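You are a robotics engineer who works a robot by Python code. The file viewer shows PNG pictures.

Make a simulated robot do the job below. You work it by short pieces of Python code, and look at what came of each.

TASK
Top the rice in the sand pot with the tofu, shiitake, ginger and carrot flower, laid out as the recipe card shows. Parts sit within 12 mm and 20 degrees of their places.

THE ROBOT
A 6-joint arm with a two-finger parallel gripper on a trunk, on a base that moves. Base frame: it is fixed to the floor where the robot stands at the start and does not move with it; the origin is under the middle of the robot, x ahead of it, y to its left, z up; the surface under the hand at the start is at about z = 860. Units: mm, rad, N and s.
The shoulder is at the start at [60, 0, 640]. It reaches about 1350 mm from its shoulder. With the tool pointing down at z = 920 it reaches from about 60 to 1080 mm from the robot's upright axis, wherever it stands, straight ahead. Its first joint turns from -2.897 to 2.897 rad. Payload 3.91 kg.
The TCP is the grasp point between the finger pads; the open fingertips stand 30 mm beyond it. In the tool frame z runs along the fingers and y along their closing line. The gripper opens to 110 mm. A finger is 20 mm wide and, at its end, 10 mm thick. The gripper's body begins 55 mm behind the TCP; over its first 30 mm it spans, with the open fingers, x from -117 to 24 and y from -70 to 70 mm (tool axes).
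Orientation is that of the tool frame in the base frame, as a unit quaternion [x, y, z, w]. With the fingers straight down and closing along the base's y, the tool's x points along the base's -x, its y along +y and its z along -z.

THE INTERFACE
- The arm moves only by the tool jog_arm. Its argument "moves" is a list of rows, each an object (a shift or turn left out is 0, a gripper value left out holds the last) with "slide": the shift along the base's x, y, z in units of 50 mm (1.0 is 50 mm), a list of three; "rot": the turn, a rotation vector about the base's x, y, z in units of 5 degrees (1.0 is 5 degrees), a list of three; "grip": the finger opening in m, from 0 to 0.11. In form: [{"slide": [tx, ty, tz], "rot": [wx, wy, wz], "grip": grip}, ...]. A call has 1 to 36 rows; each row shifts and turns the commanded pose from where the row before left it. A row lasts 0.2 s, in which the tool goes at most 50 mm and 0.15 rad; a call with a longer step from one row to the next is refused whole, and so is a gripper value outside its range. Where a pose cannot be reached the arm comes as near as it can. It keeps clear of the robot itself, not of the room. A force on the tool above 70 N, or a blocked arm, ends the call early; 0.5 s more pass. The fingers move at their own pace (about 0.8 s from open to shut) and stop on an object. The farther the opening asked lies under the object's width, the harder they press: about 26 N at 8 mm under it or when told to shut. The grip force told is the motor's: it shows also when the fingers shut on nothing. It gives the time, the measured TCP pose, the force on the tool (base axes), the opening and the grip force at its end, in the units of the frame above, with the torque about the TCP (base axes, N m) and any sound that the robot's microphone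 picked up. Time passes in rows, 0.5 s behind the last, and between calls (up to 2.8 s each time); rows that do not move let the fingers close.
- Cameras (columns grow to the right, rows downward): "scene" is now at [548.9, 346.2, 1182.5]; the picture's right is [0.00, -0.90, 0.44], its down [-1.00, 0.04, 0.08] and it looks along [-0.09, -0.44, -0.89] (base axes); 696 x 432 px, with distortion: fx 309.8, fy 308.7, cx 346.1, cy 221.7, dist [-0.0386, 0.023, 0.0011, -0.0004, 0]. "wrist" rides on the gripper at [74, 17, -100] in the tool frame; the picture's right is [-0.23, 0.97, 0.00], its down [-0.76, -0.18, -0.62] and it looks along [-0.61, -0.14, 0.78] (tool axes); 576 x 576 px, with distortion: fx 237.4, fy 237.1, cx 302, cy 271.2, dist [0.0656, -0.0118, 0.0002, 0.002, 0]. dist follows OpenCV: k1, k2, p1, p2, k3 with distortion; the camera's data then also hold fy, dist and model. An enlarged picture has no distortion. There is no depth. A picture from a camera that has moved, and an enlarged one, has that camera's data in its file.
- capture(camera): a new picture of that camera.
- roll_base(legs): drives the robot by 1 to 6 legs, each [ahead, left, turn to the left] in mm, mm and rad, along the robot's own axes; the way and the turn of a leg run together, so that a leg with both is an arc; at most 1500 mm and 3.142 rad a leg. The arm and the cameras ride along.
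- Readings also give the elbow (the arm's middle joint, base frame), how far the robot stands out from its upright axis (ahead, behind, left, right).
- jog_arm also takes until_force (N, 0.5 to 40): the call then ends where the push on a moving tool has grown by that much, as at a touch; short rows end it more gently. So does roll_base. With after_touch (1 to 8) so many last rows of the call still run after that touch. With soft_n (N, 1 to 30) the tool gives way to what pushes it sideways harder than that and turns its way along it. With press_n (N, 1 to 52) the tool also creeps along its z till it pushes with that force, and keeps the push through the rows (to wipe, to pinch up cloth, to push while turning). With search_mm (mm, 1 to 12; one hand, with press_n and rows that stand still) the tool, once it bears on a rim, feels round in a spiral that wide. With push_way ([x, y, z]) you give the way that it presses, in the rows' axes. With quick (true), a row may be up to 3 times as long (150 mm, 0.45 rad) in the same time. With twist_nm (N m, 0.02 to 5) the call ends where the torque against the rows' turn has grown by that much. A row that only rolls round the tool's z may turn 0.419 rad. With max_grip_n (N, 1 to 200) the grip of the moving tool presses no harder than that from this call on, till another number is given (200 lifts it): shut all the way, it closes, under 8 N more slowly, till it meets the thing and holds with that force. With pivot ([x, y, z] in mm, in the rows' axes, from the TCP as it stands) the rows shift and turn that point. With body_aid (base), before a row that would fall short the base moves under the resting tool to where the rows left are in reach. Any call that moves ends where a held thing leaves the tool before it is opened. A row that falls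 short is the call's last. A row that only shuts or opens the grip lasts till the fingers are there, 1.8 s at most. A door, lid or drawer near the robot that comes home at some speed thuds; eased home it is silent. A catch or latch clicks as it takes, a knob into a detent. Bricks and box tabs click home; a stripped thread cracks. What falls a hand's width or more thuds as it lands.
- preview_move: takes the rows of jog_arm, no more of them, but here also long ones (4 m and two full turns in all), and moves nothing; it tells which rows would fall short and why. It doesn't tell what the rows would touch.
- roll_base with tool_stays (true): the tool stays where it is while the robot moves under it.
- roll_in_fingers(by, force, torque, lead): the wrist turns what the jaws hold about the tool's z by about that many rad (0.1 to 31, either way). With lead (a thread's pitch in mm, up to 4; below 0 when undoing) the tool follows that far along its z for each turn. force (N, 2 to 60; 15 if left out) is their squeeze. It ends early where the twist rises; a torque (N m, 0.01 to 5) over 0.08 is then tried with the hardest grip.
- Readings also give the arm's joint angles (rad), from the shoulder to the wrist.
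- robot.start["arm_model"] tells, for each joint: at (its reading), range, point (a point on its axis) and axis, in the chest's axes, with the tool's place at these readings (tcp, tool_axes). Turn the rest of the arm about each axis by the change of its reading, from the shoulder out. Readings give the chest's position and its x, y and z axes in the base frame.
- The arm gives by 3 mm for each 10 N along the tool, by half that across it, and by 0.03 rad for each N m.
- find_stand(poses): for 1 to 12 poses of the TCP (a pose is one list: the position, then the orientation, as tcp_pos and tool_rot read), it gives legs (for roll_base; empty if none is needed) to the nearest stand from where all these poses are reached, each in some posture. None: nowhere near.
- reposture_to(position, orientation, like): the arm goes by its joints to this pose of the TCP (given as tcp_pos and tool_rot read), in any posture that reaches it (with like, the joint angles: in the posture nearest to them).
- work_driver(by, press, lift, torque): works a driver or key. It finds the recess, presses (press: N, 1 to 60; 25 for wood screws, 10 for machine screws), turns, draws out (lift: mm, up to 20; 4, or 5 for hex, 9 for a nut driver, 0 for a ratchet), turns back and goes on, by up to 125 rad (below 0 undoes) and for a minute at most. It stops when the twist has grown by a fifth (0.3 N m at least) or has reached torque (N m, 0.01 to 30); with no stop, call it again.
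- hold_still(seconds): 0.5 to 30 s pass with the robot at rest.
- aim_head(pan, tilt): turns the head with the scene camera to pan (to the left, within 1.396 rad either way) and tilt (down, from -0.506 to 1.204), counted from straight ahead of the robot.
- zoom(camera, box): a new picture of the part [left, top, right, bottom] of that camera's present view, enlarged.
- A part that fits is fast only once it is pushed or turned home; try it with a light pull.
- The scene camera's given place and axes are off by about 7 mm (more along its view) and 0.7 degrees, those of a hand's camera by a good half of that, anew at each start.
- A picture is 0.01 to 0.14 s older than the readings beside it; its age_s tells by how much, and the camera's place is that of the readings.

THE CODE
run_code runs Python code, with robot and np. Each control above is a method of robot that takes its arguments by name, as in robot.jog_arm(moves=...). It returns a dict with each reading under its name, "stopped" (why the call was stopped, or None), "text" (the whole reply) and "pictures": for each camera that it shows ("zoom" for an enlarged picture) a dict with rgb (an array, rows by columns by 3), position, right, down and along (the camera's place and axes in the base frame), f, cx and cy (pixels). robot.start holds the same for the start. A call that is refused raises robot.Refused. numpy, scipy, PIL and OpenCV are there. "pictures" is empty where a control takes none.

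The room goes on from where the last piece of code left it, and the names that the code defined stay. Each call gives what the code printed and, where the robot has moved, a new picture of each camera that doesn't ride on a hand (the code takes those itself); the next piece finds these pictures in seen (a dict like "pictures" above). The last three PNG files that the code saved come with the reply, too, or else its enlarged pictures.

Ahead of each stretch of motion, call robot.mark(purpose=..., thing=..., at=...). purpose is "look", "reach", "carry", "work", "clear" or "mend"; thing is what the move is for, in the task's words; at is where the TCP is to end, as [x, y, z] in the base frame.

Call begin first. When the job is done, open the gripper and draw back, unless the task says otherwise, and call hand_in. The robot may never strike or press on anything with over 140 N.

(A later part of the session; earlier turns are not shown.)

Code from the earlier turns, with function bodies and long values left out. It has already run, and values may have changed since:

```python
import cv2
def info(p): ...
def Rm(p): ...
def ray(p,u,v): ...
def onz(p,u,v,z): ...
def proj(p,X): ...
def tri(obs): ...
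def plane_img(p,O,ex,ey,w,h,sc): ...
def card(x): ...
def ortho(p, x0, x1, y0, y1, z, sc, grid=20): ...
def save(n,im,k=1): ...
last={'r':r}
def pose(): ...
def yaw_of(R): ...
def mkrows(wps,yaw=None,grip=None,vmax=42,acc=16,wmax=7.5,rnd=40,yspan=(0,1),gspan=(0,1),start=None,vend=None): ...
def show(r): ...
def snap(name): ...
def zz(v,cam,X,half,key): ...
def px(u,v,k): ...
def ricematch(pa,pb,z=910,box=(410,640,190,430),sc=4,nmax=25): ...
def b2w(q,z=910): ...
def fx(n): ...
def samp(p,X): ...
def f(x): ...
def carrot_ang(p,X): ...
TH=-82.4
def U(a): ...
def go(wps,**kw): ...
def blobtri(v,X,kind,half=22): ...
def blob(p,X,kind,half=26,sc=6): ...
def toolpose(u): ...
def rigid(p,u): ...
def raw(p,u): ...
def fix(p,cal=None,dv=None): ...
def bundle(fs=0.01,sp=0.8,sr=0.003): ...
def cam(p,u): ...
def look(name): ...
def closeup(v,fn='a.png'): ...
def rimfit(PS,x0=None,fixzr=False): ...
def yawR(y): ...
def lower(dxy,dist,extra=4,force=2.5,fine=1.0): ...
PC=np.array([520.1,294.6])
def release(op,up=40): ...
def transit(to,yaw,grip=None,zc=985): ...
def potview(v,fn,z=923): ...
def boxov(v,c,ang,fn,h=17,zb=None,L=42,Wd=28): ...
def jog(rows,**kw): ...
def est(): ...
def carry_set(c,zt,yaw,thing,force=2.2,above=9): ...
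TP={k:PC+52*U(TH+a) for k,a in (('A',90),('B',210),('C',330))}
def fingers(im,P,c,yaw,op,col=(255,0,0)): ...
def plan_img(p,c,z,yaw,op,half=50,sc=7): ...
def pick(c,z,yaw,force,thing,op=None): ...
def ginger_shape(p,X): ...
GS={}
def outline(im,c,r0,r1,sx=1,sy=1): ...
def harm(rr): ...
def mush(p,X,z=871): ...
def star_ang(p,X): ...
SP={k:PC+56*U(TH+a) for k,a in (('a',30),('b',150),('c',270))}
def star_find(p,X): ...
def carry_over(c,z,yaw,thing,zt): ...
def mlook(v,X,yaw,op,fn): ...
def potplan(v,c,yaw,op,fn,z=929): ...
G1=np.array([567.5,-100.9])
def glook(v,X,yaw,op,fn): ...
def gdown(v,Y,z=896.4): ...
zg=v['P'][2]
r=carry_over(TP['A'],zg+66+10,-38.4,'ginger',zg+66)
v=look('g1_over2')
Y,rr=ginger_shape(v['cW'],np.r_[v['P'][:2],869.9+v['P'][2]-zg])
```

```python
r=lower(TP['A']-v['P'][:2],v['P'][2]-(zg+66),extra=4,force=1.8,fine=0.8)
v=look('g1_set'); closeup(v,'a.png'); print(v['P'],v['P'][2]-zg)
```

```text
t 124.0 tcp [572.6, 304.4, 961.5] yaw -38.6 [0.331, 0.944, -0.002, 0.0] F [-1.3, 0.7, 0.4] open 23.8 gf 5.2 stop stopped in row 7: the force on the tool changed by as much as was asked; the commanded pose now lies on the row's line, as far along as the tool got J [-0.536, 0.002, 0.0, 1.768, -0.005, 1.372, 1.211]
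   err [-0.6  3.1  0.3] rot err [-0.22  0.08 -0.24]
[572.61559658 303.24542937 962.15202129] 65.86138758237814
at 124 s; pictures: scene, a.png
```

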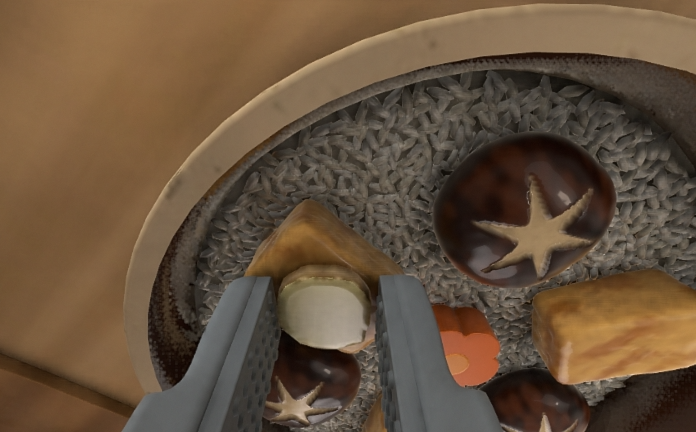

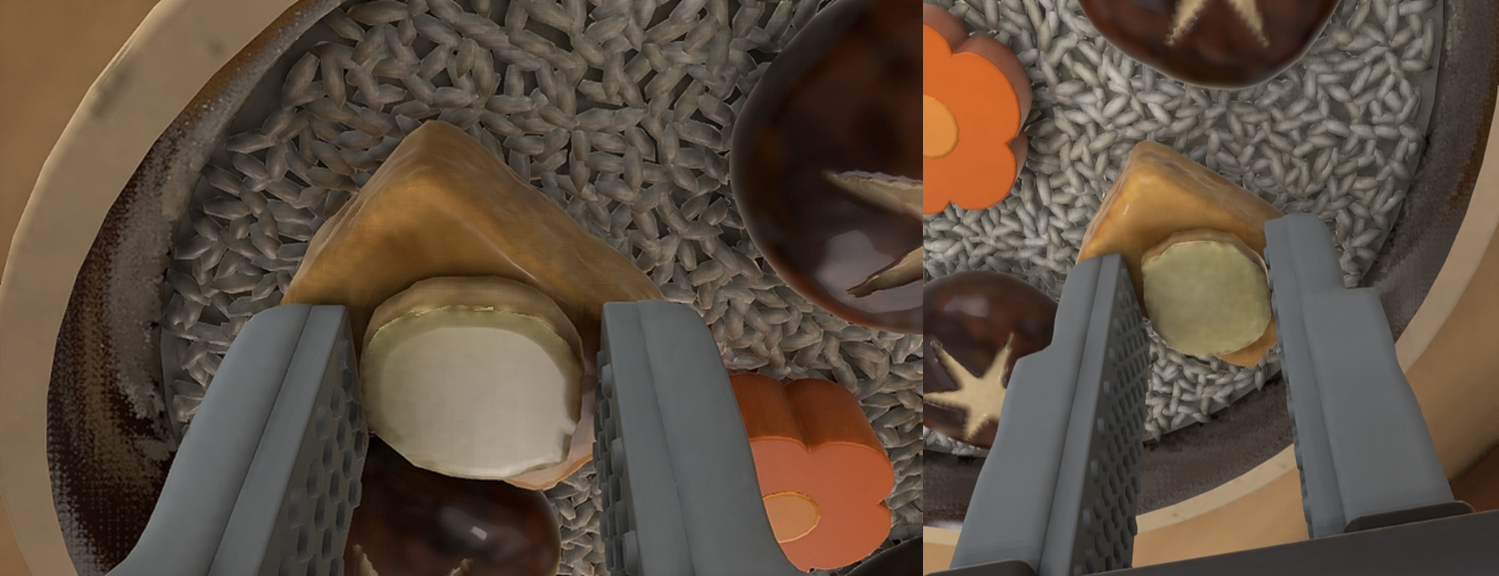

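```python
release(33,up=30)
v=look('g1_done'); potview(v,'a.png',z=934)
G2=np.array([572.9,-141.2])
robot.mark(purpose='reach',thing='ginger',at=[G2[0],G2[1],896.5])
r=transit([G2[0],G2[1],922],44)
v=look('g2_over')
Y=glook(v,G2,44,33,'b.png'); print(v['P'])
```

```text
t 126.5 tcp [572.1, 300.8, 990.9] yaw -38.6 [0.331, 0.944, -0.003, 0.0] F [0.4, -0.6, 0.4] open 33.0 gf 0.0 stop None J [-0.534, -0.003, 0.0, 1.721, -0.005, 1.426, 1.21]
   err [-1.1 -0.5 -0.3] rot err [-0.32  0.11 -0.24]
t 131.4 tcp [573.6, -141.4, 924.1] yaw 43.8 [-0.373, 0.928, -0.002, 0.0] F [0.3, 1.0, 0.8] open 33.0 gf 0.0 stop None J [0.269, -0.098, 0.0, 1.943, -0.002, 1.292, -1.033]
   err [-0.8 -0.2  1.9] rot err [-0.21 -0.09 -0.21]
[ 572.4 -142.4  869.9] tip 90 11.75 11.65
[ 572.41641602 -141.48649286  924.16052782]
at 131 s; pictures: scene, a.png, b.png
```

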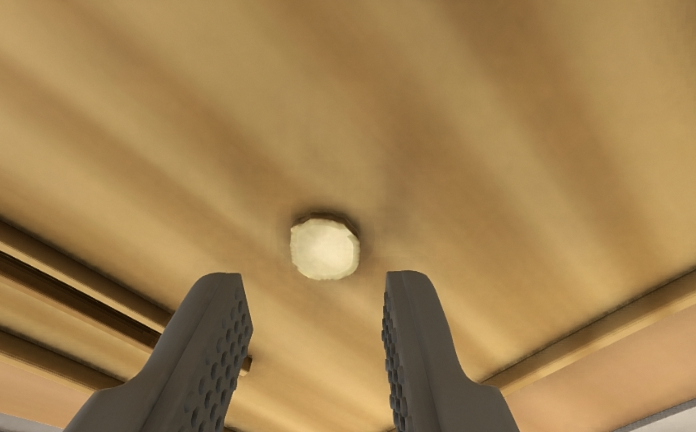

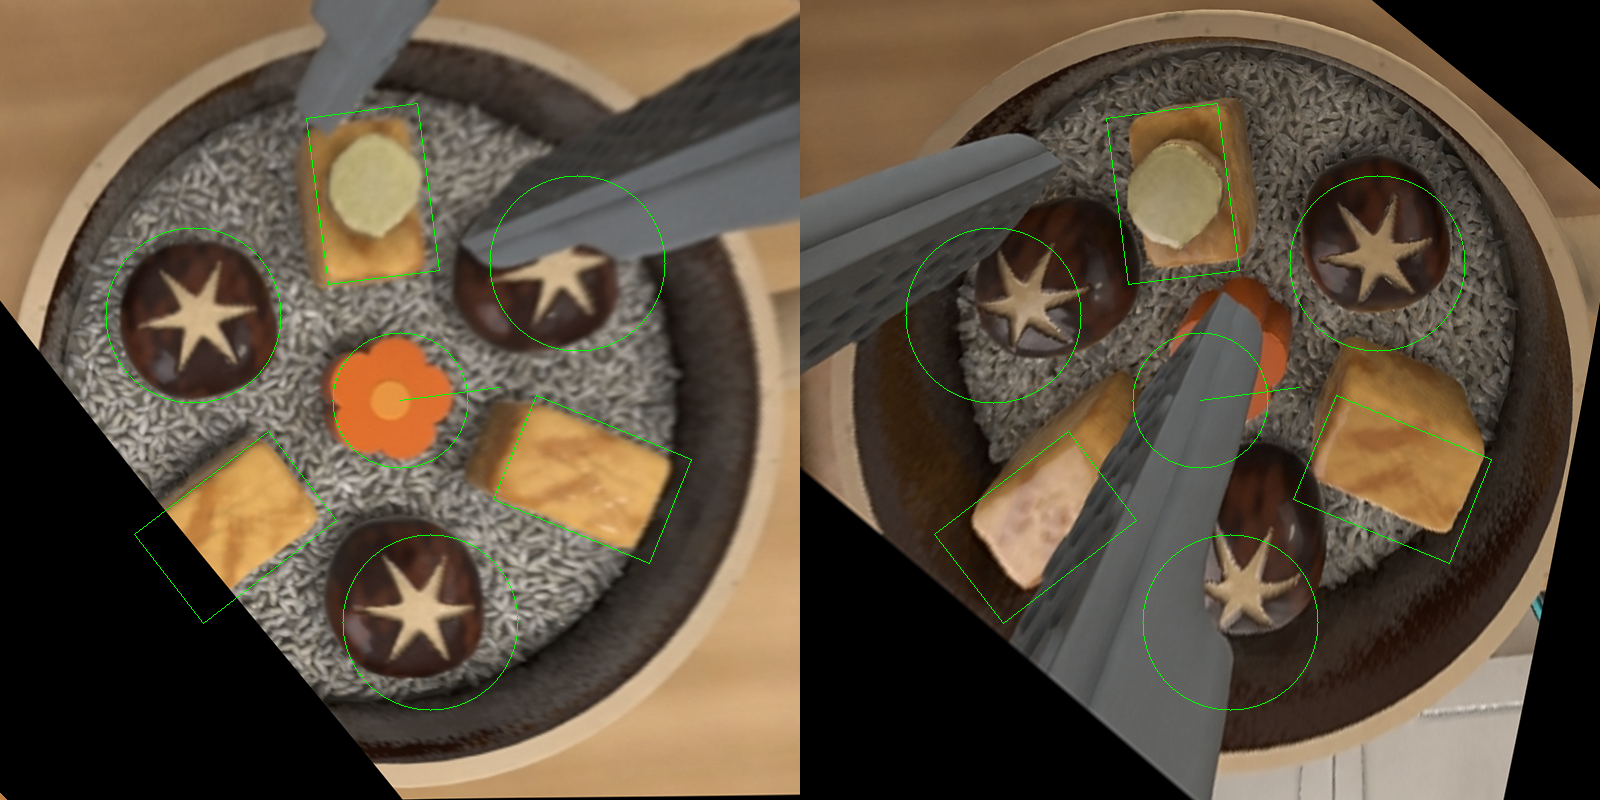

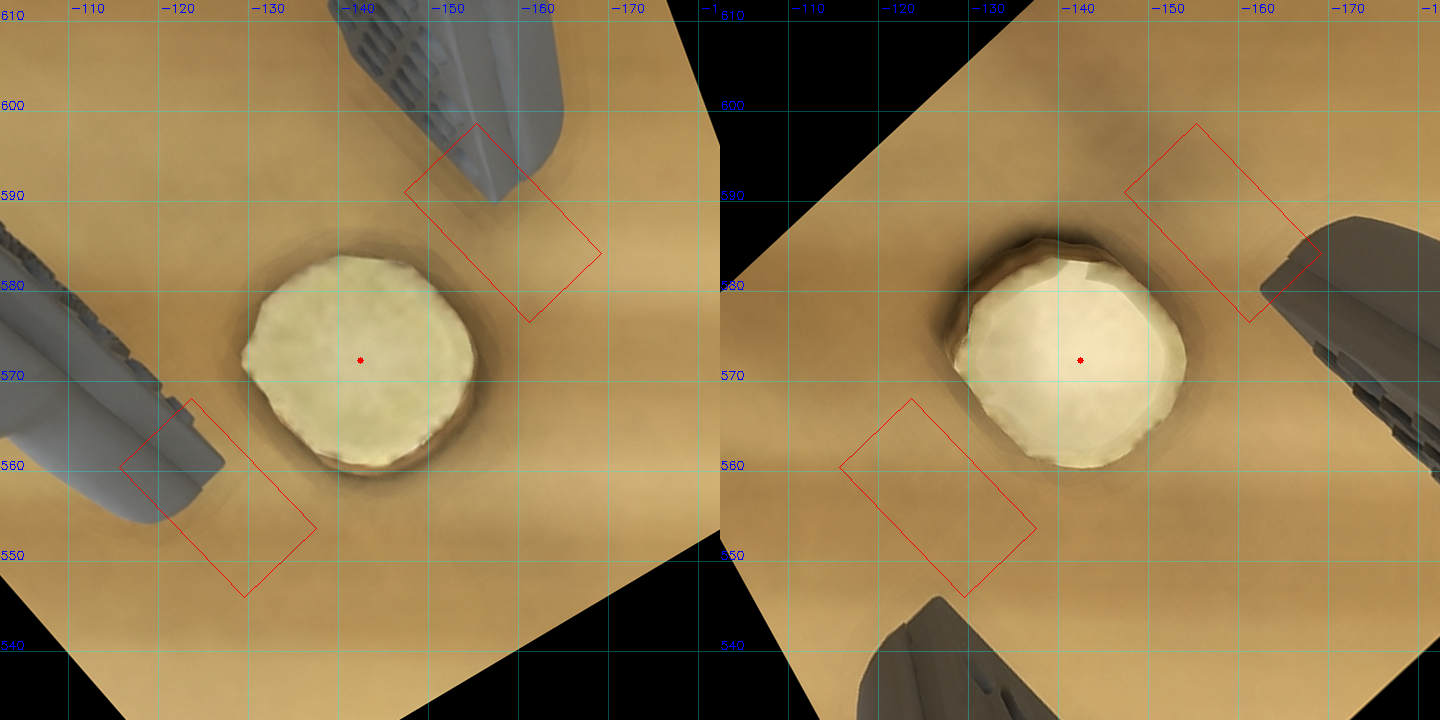

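```python
robot.mark(purpose='reach',thing='ginger',at=[float(Y[0]),float(Y[1]),896.4])
r=gdown(v,np.array([572.6,-142.0]),z=897.1)
v=look('g2_down'); print(v['P'])
if v['P'][2]>897.2:
    r=jog([{'slide':[0,0,(896.5-v['P'][2])/50]}],until_force=3.0); v=look('g2_down'); print(v['P'])
closeup(v,'a.png')
assert 895.3<v['P'][2]<897.4
r=jog([{'grip':0.0}],max_grip_n=4.5)
v=look('g2_grip'); zg=v['P'][2]; print(v['P'])
assert 19<r['opening']<26
r=carry_over(TP['C'],zg+66+10,21.6,'ginger',zg+66)
v=look('g2_over2'); closeup(v,'b.png'); print(v['P'])
```

```text
t 133.4 tcp [574.0, -141.0, 896.7] yaw 43.8 [-0.373, 0.928, -0.002, 0.0] F [-0.5, 0.2, 0.1] open 33.0 gf 0.0 stop None J [0.269, -0.084, 0.0, 1.981, -0.002, 1.239, -1.033]
   err [-0.6  0.7  1.6] rot err [-0.21 -0.09 -0.21]
[ 574.37821942 -141.71260907  896.72615884]
t 134.8 tcp [573.9, -141.5, 896.5] yaw 43.8 [-0.373, 0.928, 0.0, -0.001] F [0.2, 0.5, 1.0] open 24.0 gf 5.9 stop None J [0.269, -0.082, 0.0, 1.979, -0.002, 1.243, -1.035]
   err [-0.7  0.2  1.4] rot err [-0.04  0.11 -0.21]
[ 573.99994609 -141.92496258  896.59915963]
t 138.9 tcp [499.5, 247.2, 974.8] yaw 21.7 [-0.188, 0.982, -0.001, -0.001] F [0.3, 0.1, -0.1] open 24.0 gf 4.9 stop None J [-0.515, -0.152, 0.0, 1.901, -0.002, 1.393, 0.136]
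   err [-2.   0.9  2.5] rot err [-0.13  0.09  0.08]
[499.90184903 247.33237762 974.87194868]
at 139 s; pictures: scene, a.png, b.png
```

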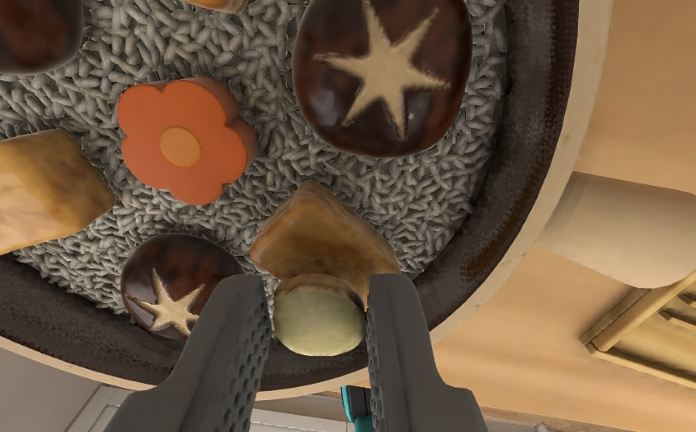

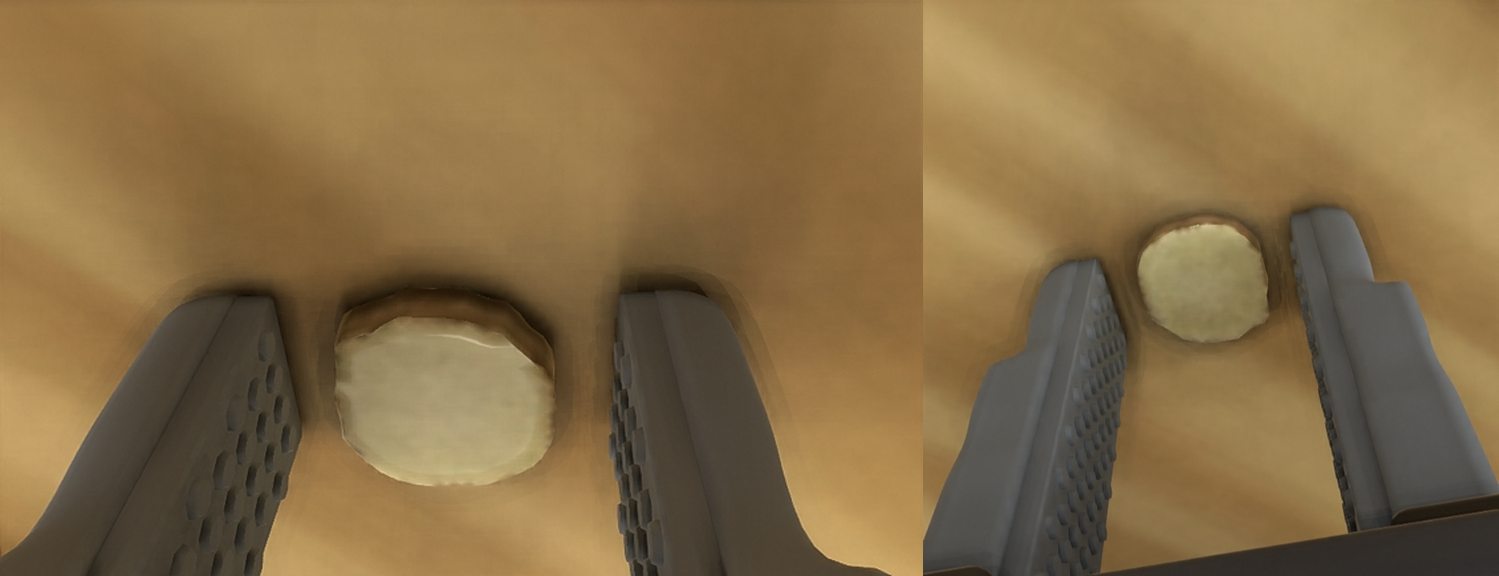

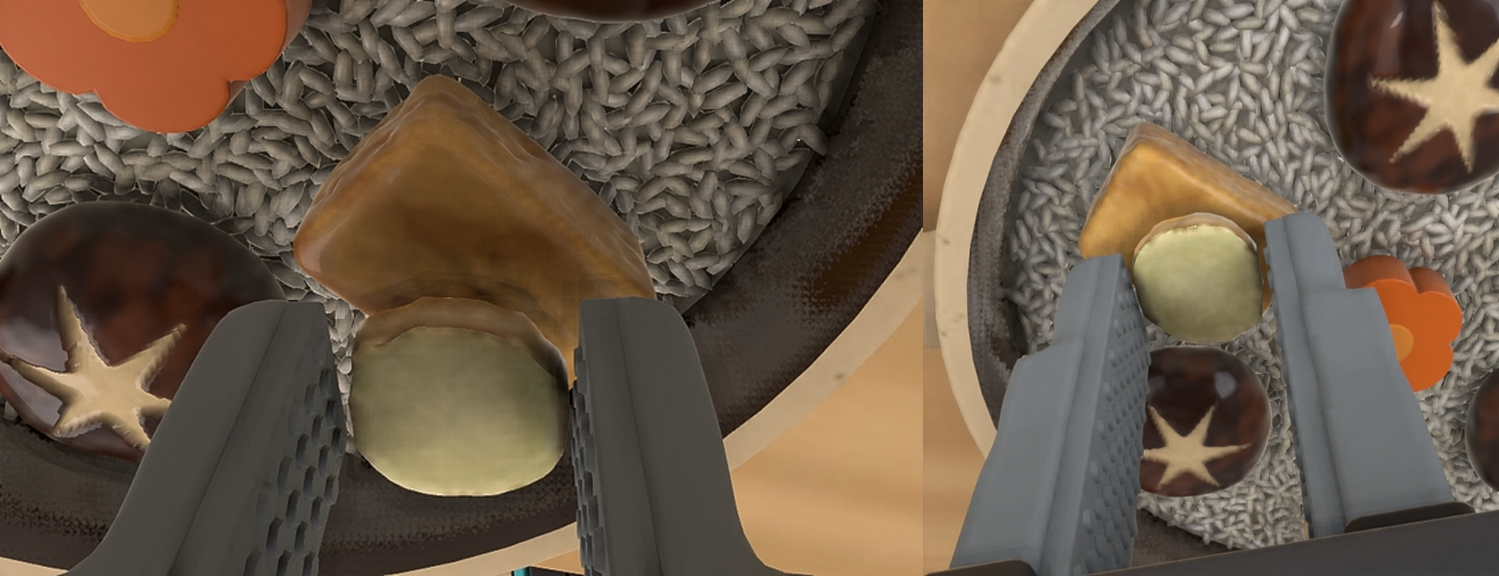

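```python
r=lower(np.array([500.5,246.2])+1.7*U(21.6)-v['P'][:2],v['P'][2]-(zg+66),extra=4,force=1.8,fine=0.8)
v=look('g2_set'); print(v['P'],v['P'][2]-zg)
assert r['stopped'] and abs(v['P'][2]-zg-66)<1.8
release(33,up=30)
v=look('g2_done'); potview(v,'a.png',z=934)
G3=np.array([548.3,-217.7])
robot.mark(purpose='reach',thing='ginger',at=[G3[0],G3[1],896.5])
r=transit([G3[0],G3[1],922],76)
v=look('g3_over')
Y=glook(v,G3,76,33,'b.png'); print(v['P'])
```

```text
t 140.9 tcp [503.0, 245.8, 962.8] yaw 21.7 [-0.188, 0.982, -0.001, -0.001] F [0.1, -0.2, 0.7] open 24.0 gf 5.4 stop stopped in row 8: the force on the tool changed by as much as was asked; the commanded pose now lies on the row's line, as far along as the tool got J [-0.508, -0.147, 0.0, 1.92, -0.002, 1.368, 0.129]
   err [-0.7 -0.   0.3] rot err [-0.13  0.09  0.08]
[503.20521824 245.12184783 962.37634556] 65.77718593012241
t 142.6 tcp [502.1, 245.0, 991.1] yaw 21.7 [-0.188, 0.982, 0.0, 0.001] F [0.4, 0.7, -0.4] open 33.1 gf 0.1 stop None J [-0.508, -0.155, 0.0, 1.873, -0.003, 1.417, 0.131]
   err [-1.6 -0.8 -1.4] rot err [ 0.02 -0.11  0.08]
t 146.8 tcp [550.9, -218.9, 920.0] yaw 75.9 [-0.615, 0.788, 0.0, 0.003] F [0.2, 0.5, 0.3] open 33.1 gf 0.0 stop None J [0.421, -0.086, 0.0, 1.937, 0.003, 1.285, -1.747]
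   err [ 1.2 -0.8 -1.4] rot err [ 0.21 -0.27 -0.06]
[ 547.9 -218.9  869.9] tip 282 11.74 11.65
[ 551.17065471 -218.25914895  920.51146025]
at 147 s; pictures: scene, a.png, b.png
```

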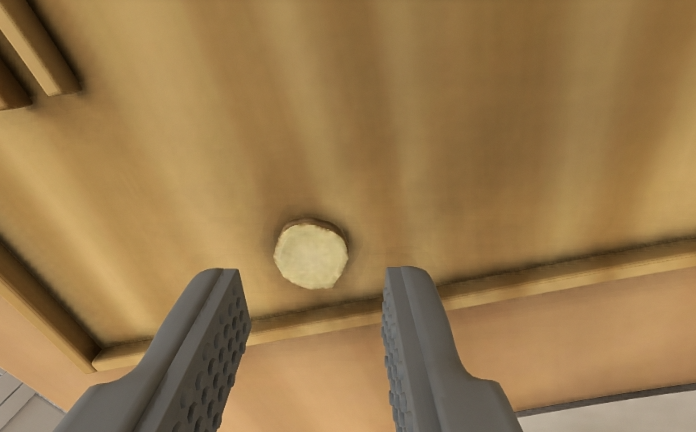

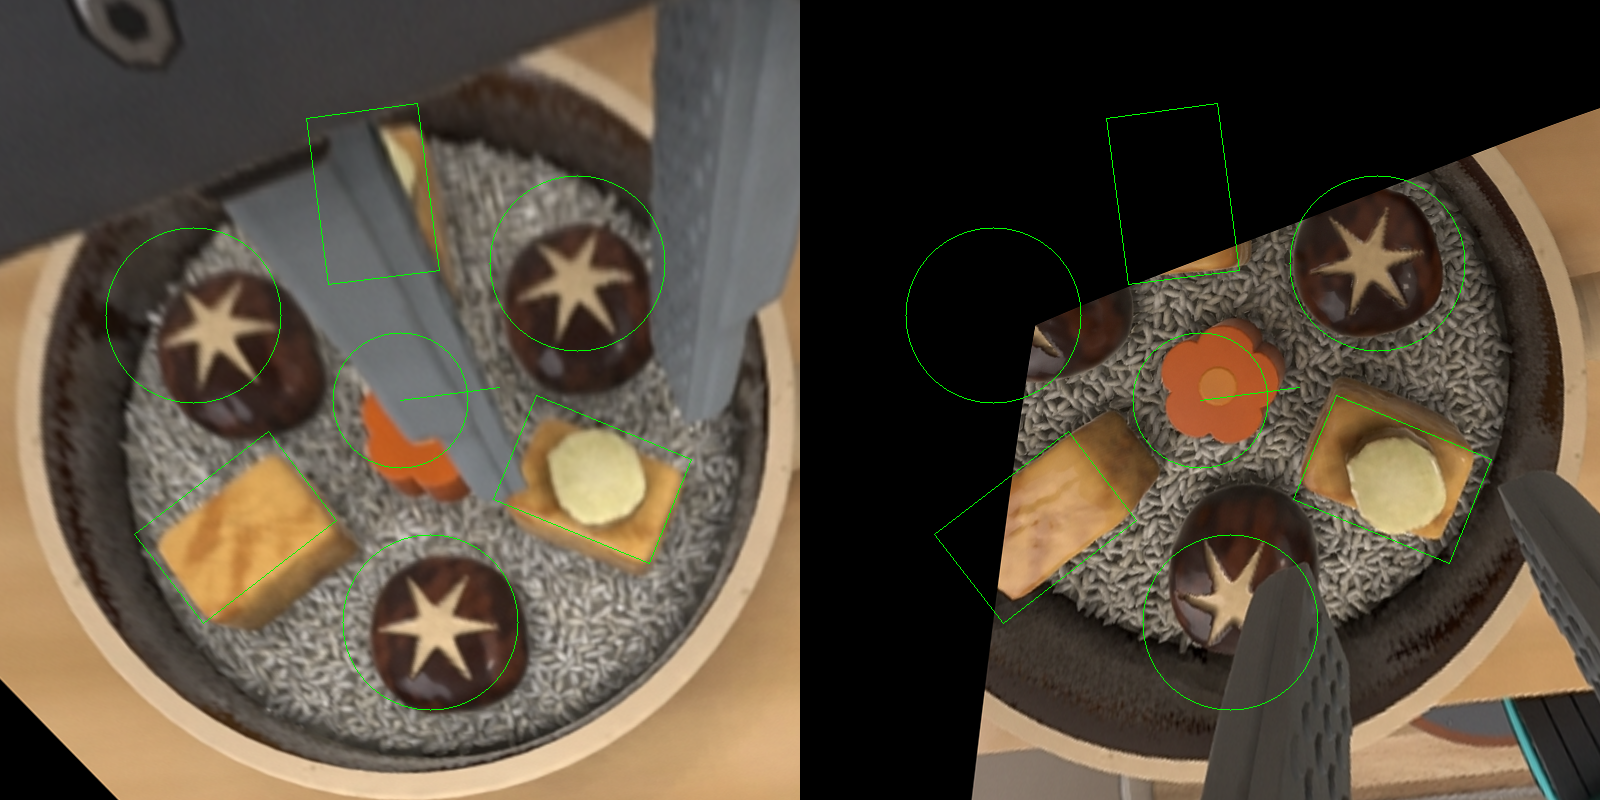

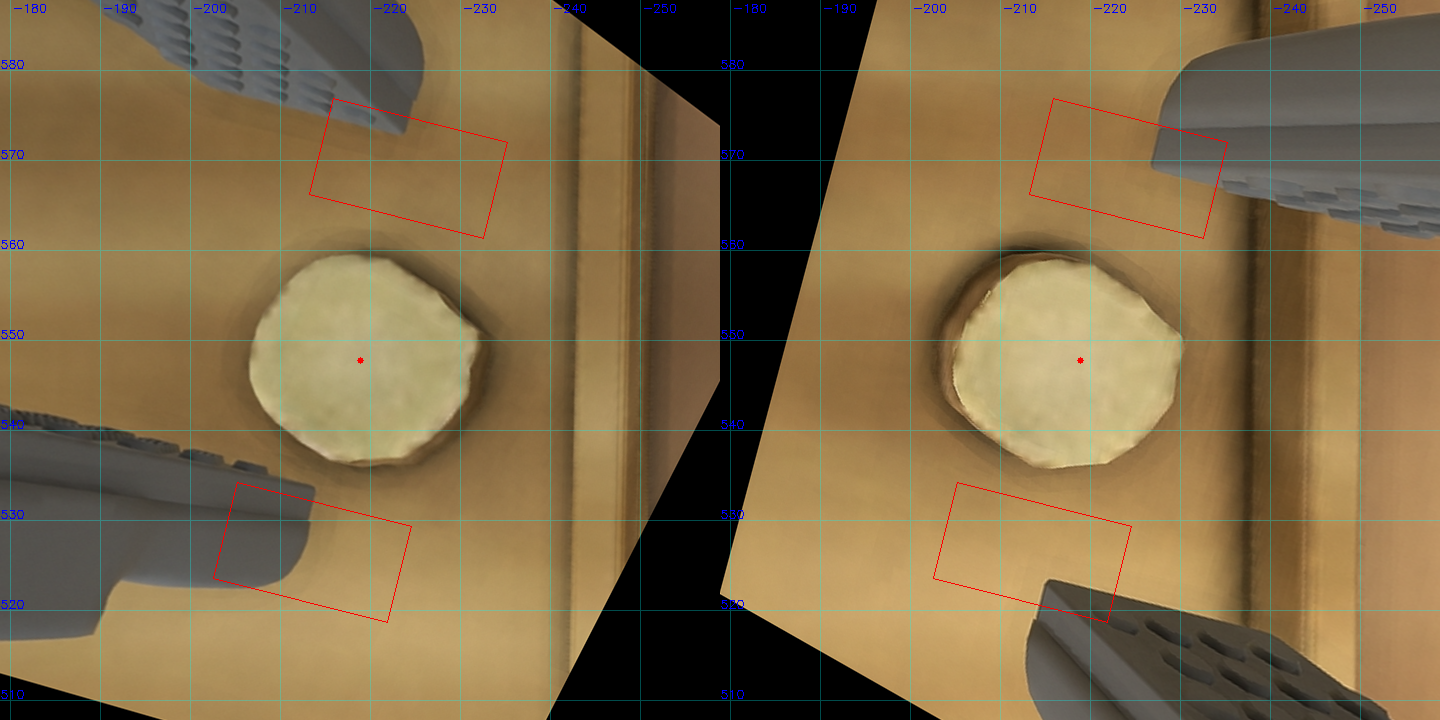

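```python
robot.mark(purpose='reach',thing='ginger',at=[548.0,-218.3,896.4])
r=gdown(v,np.array([548.0,-218.3]),z=896.3)
v=look('g3_down'); print(v['P'])
if v['P'][2]>897.2:
    r=jog([{'slide':[0,0,(896.5-v['P'][2])/50]}],until_force=3.0); v=look('g3_down'); print(v['P'])
closeup(v,'a.png')
assert 895.3<v['P'][2]<897.4
r=jog([{'grip':0.0}],max_grip_n=4.5)
v=look('g3_grip'); zg=v['P'][2]; print(v['P']); Pg=v['P'].copy()
assert 19<r['opening']<26
r=carry_over(TP['B'],zg+66+10,101.6,'ginger',zg+66)
v=look('g3_over2'); closeup(v,'b.png'); print(v['P']); potview(v,'c.png',z=930)
```

```text
t 148.8 tcp [546.7, -218.8, 898.3] yaw 75.9 [-0.615, 0.788, 0.0, 0.003] F [0.2, 0.2, -0.6] open 33.1 gf 0.1 stop None J [0.424, -0.084, 0.0, 1.979, 0.003, 1.241, -1.752]
   err [ 0.2 -0.7  1.1] rot err [ 0.21 -0.27 -0.06]
[ 546.58559788 -218.82688108  897.81083536]
t 149.4 tcp [546.3, -218.4, 896.2] yaw 75.9 [-0.615, 0.788, 0.0, 0.003] F [-0.4, 0.3, -0.7] open 33.1 gf 0.1 stop None J [0.424, -0.084, 0.0, 1.981, 0.003, 1.239, -1.751]
   err [-0.2 -0.3  0.3] rot err [ 0.21 -0.27 -0.06]
[ 546.49173428 -218.07803424  896.47719604]
t 151.7 tcp [546.0, -218.5, 895.2] yaw 75.9 [-0.615, 0.789, -0.001, 0.005] F [0.3, -0.1, 0.8] open 23.4 gf 5.1 stop None J [0.426, -0.086, 0.0, 1.983, 0.007, 1.236, -1.754]
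   err [-0.5 -0.4 -0.7] rot err [ 0.26 -0.52 -0.13]
[ 546.14034663 -218.99618564  896.11041022]
t 156.7 tcp [487.7, 334.6, 971.0] yaw 101.3 [0.773, -0.634, 0.0, -0.001] F [0.9, 0.6, 0.9] open 23.4 gf 5.2 stop None J [-0.667, -0.087, 0.0, 1.845, 0.0, 1.381, -1.103]
   err [-1.3 -1.4 -0.6] rot err [ 0.09 -0.07 -0.32]
[488.00096755 335.19676254 971.71475531]
at 157 s; pictures: scene, a.png, b.png, c.png
```

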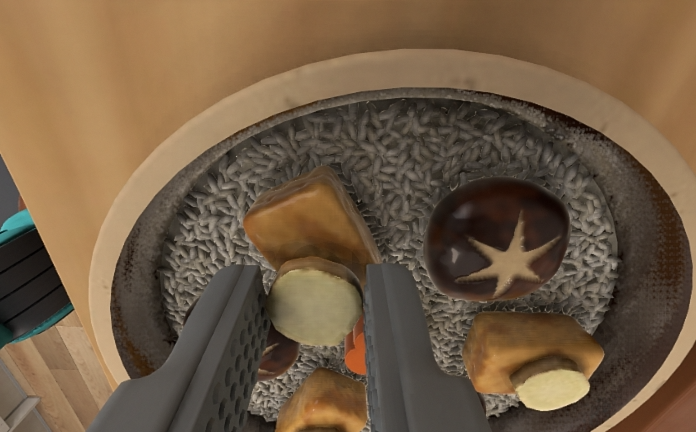

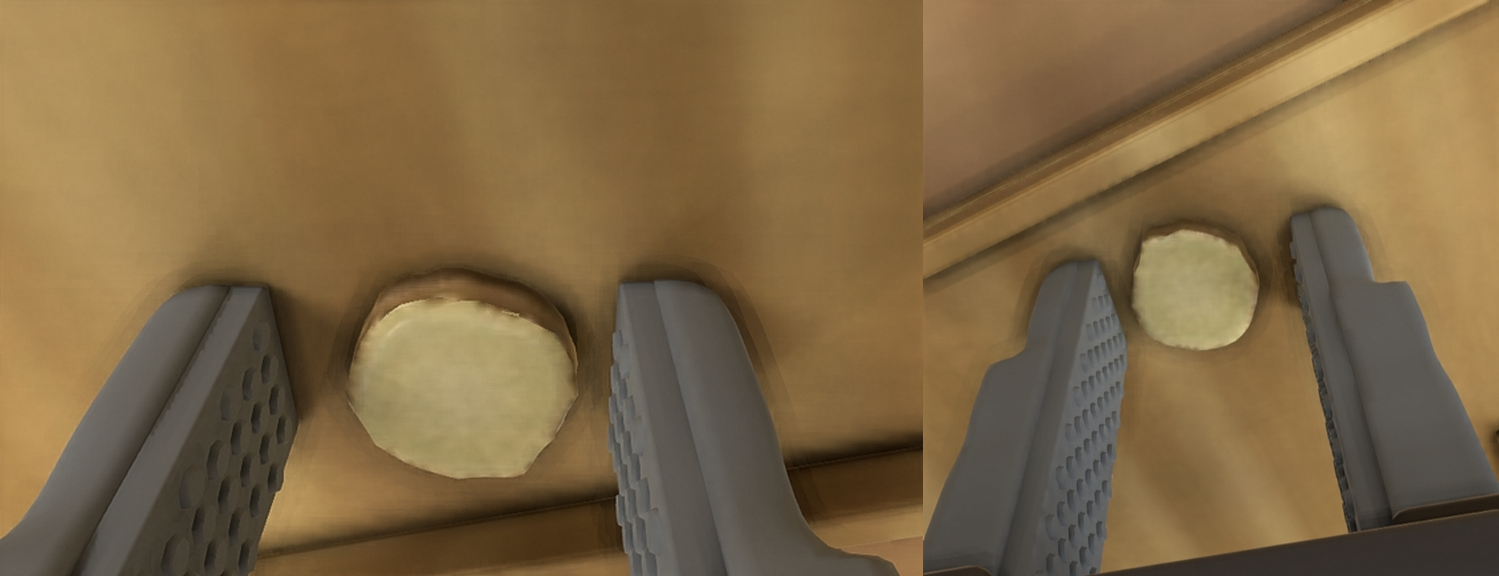

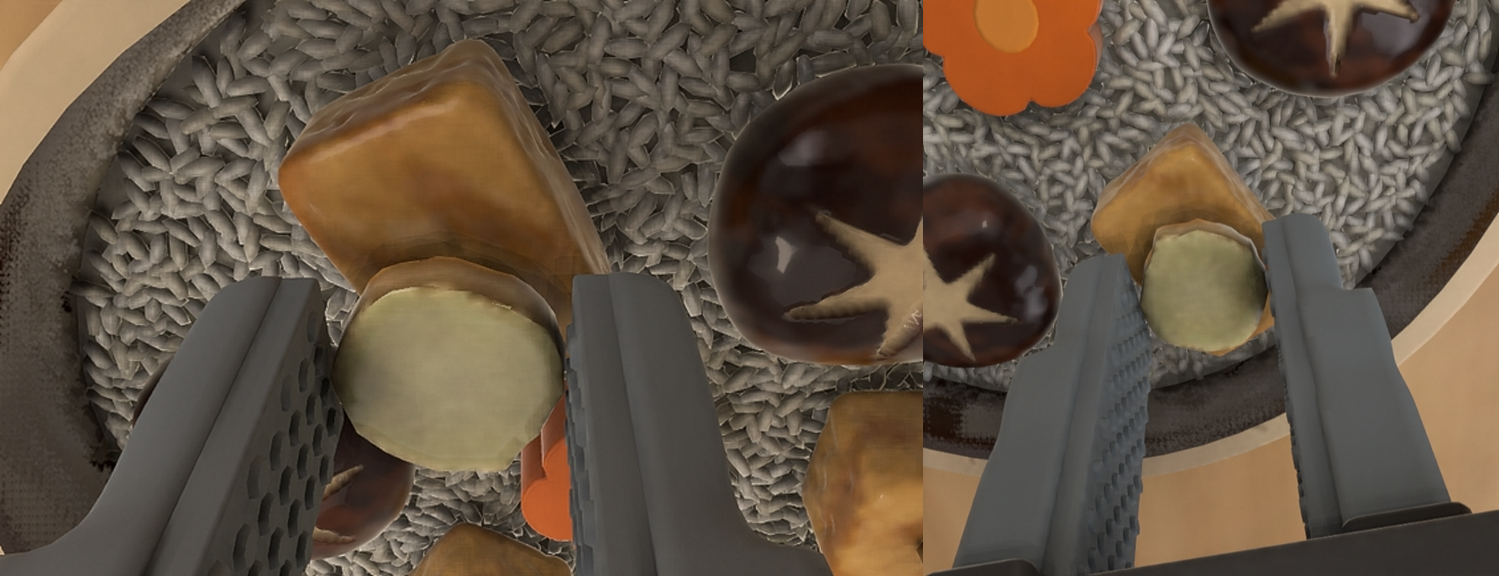

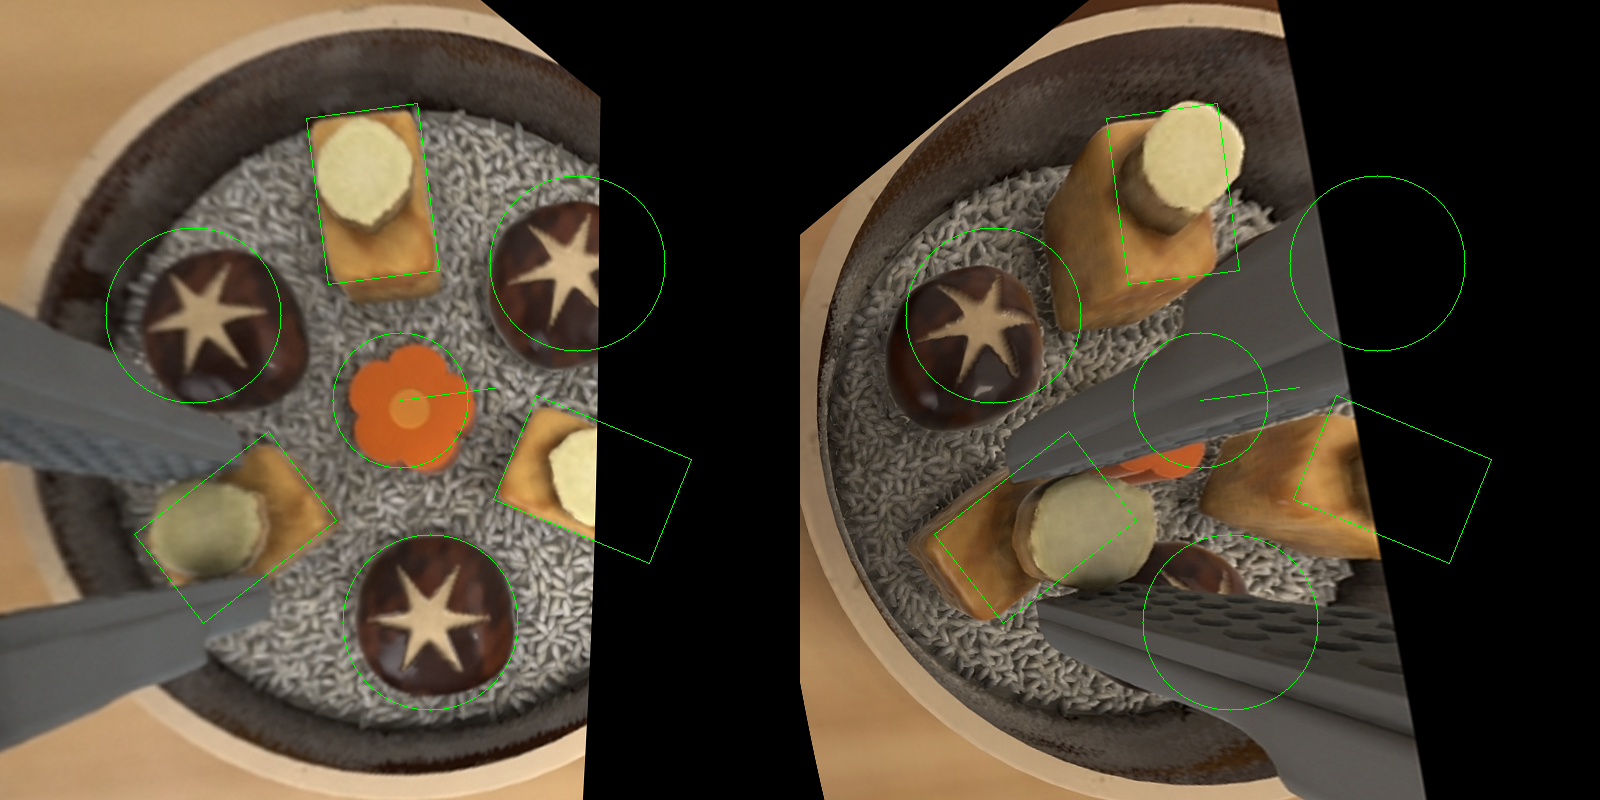

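```python
r=lower(TP['B']+0.6*U(101.6)-v['P'][:2],v['P'][2]-(zg+66),extra=4,force=1.8,fine=0.8)
v=look('g3_set'); print(v['P'],v['P'][2]-zg)
assert r['stopped'] and abs(v['P'][2]-zg-66)<1.8
p,R=est(); end=p+[0,0,135]
robot.mark(purpose='clear',thing='ginger',at=end.round(1).tolist())
r=jog([{'grip':0.033}]+mkrows([end],start=(p,R),vmax=35,acc=9,grip=110,gspan=(0.4,1)))
v=look('final')
zS=cam(zz(v,'scene',np.r_[PC,925],165,'S'),v); zW=cam(zz(v,'wrist',np.r_[PC,925],115,'W'),v)
save('a.png',zS['rgb'],2); v2=dict(v); v2['S']=zS; v2['W']=zW; potview(v2,'b.png',z=930); save('c.png',v['wrist']['rgb'],1.5)
```

```text
t 159.0 tcp [489.6, 337.4, 961.8] yaw 101.3 [0.773, -0.634, -0.001, 0.0] F [0.1, 1.7, 2.5] open 23.4 gf 5.7 stop stopped in row 9: the force on the tool changed by as much as was asked; the commanded pose now lies on the row's line, as far along as the tool got J [-0.667, -0.082, 0.0, 1.857, 0.0, 1.363, -1.103]
   err [0.4 0.2 0.3] rot err [ 0.07  0.09 -0.32]
[489.37850365 336.99359004 962.34579   ] 66.23537978465959
t 161.6 tcp [487.5, 336.2, 1097.2] yaw 101.4 [0.774, -0.634, 0.003, -0.001] F [0.2, -0.3, -1.3] open 110.1 gf 0.0 stop None J [-0.67, -0.084, 0.0, 1.611, -0.003, 1.607, -1.101]
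   err [-1.7 -1.   0.7] rot err [-0.13 -0.34 -0.24]
at 162 s; pictures: scene, a.png, b.png, c.png
```

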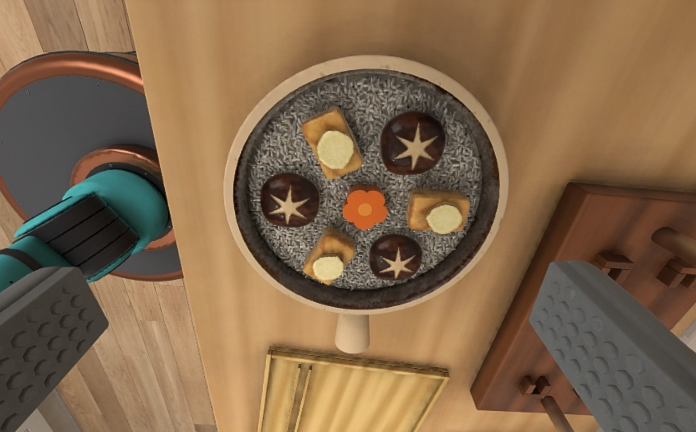

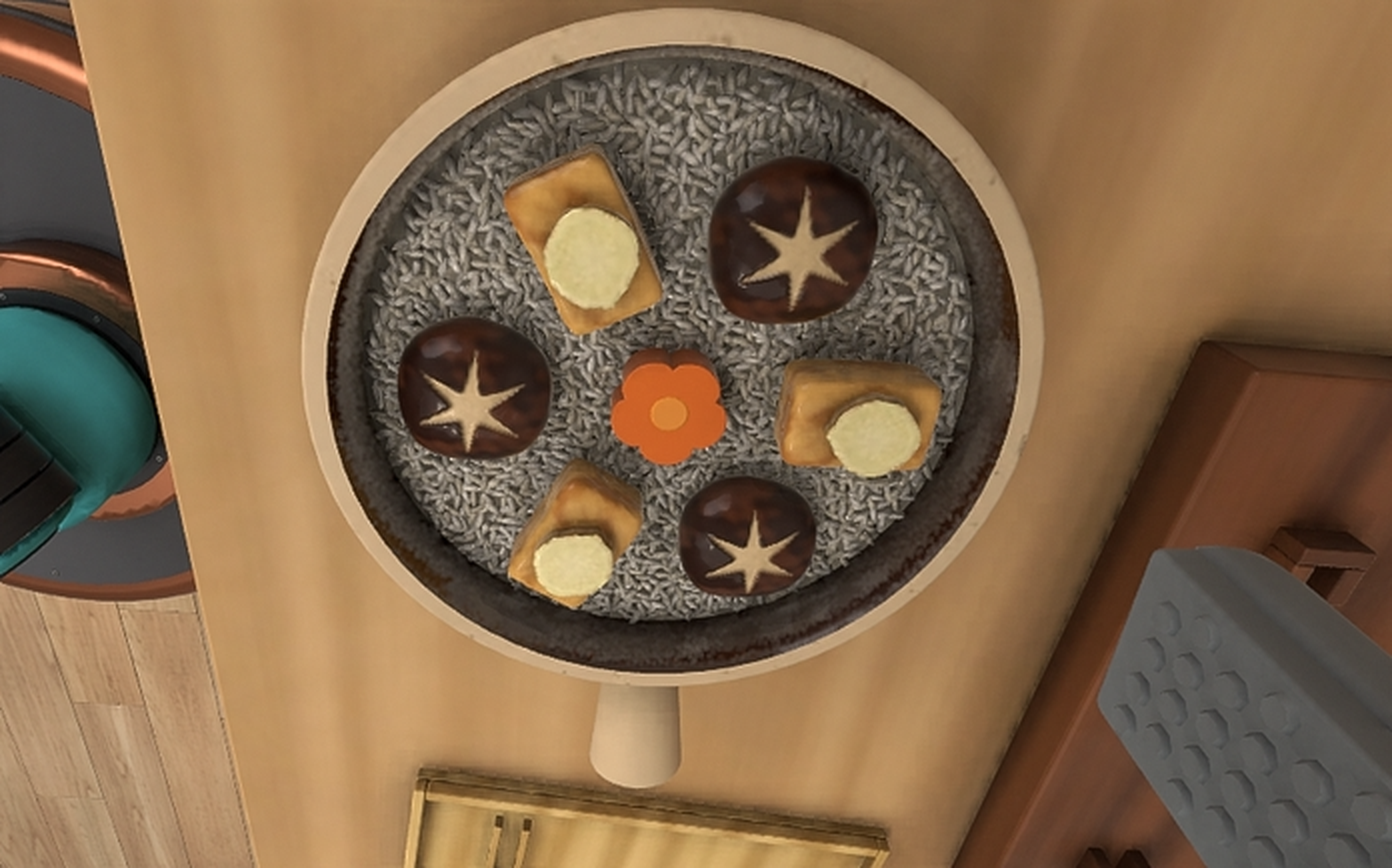

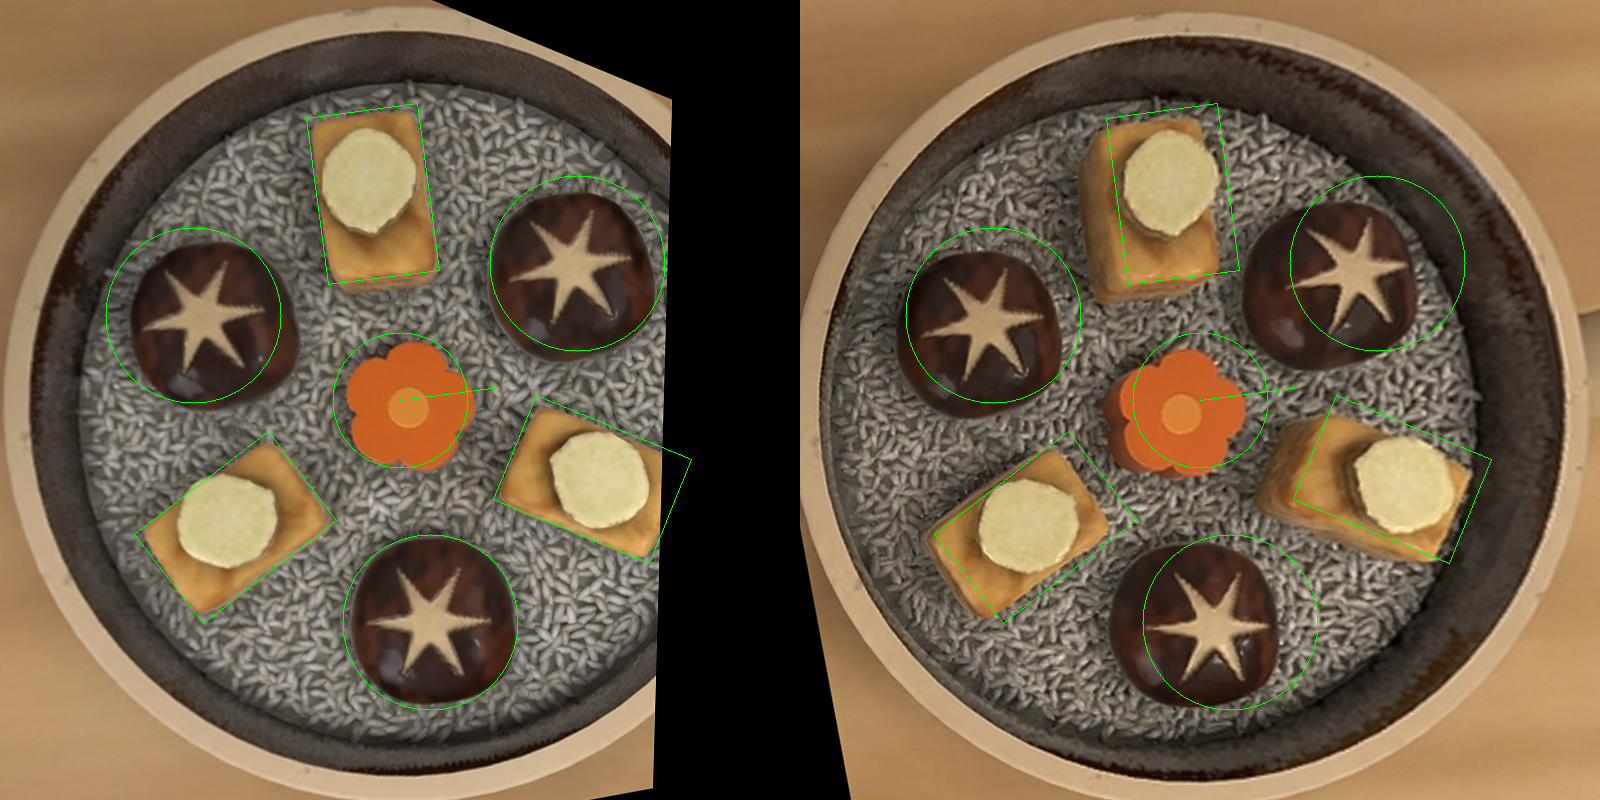

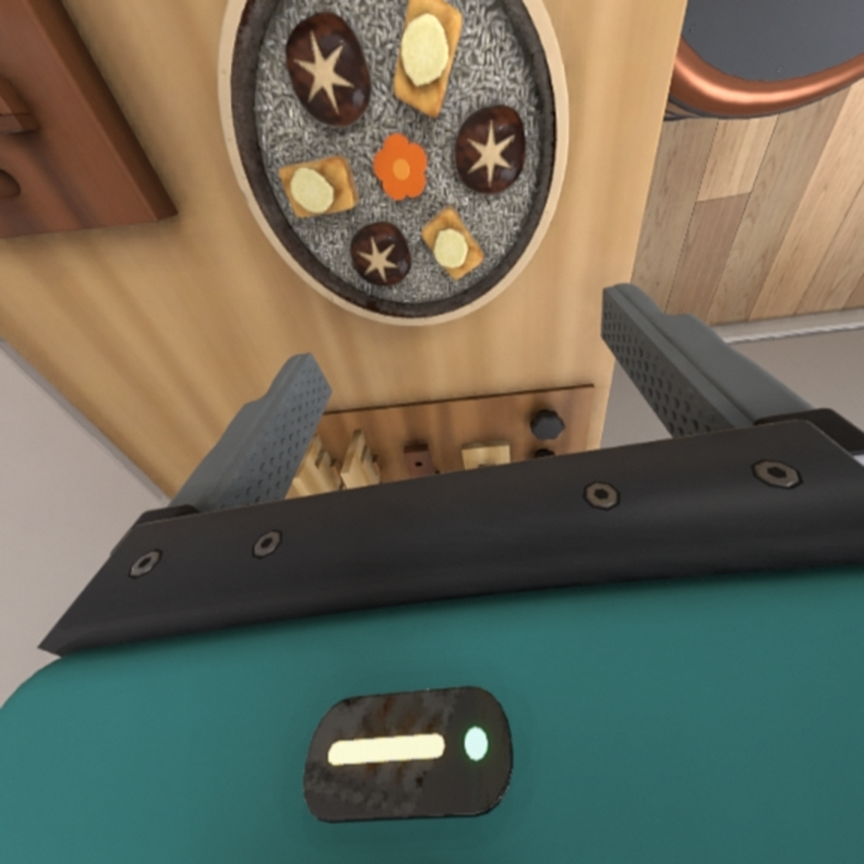

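```python
print('rim',rimfit([zW],fixzr=True),PC)
Y,_=blob(zW,np.r_[PC,923.6],'disc',half=20); print('carrot',(Y[:2]-PC).round(1))
for k,c in SP.items():
    Y,sa=star_find(zW,np.r_[c,928]); print('shiitake',k,(Y-c).round(1),'star err',round((sa-TH+30)%60-30,1))
for k,c in TP.items():
    im=ortho(zW,c[0]-16,c[0]+16,c[1]-16,c[1]+16,935.9,8,0).astype(float)
    m=((im[...,1]/(im[...,0]+1)>0.93)&(im[...,1]-im[...,2]>28)&(im[...,1]>140)).astype(np.uint8)
    n,lab,st,ce=cv2.connectedComponentsWithStats(m); i=1+np.argmax(st[1:,4]); print('ginger',k,np.round([16-ce[i][1]/8,16-ce[i][0]/8],1),'diam',round(2*np.sqrt(st[i,4]/np.pi)/8,1))
```

```text
rim (array([519.22, 294.23, 930.88,  92.8 ]), 75, np.float64(0.07)) [520.1 294.6]
carrot [-0.8 -1.5]
shiitake a [0.  1.5] star err 3.2
shiitake b [-0.  -1.5] star err 1.3
shiitake c [0.  0.5] star err -6.1
ginger A [0.8 2. ] diam 6.8
ginger B [ 3.1 -0.5] diam 11.2
ginger C [-1.6 -2.5] diam 15.7
at 162 s; pictures: none, as the robot has not moved
```

Request:
hand_in()

```text
Handed in.
```

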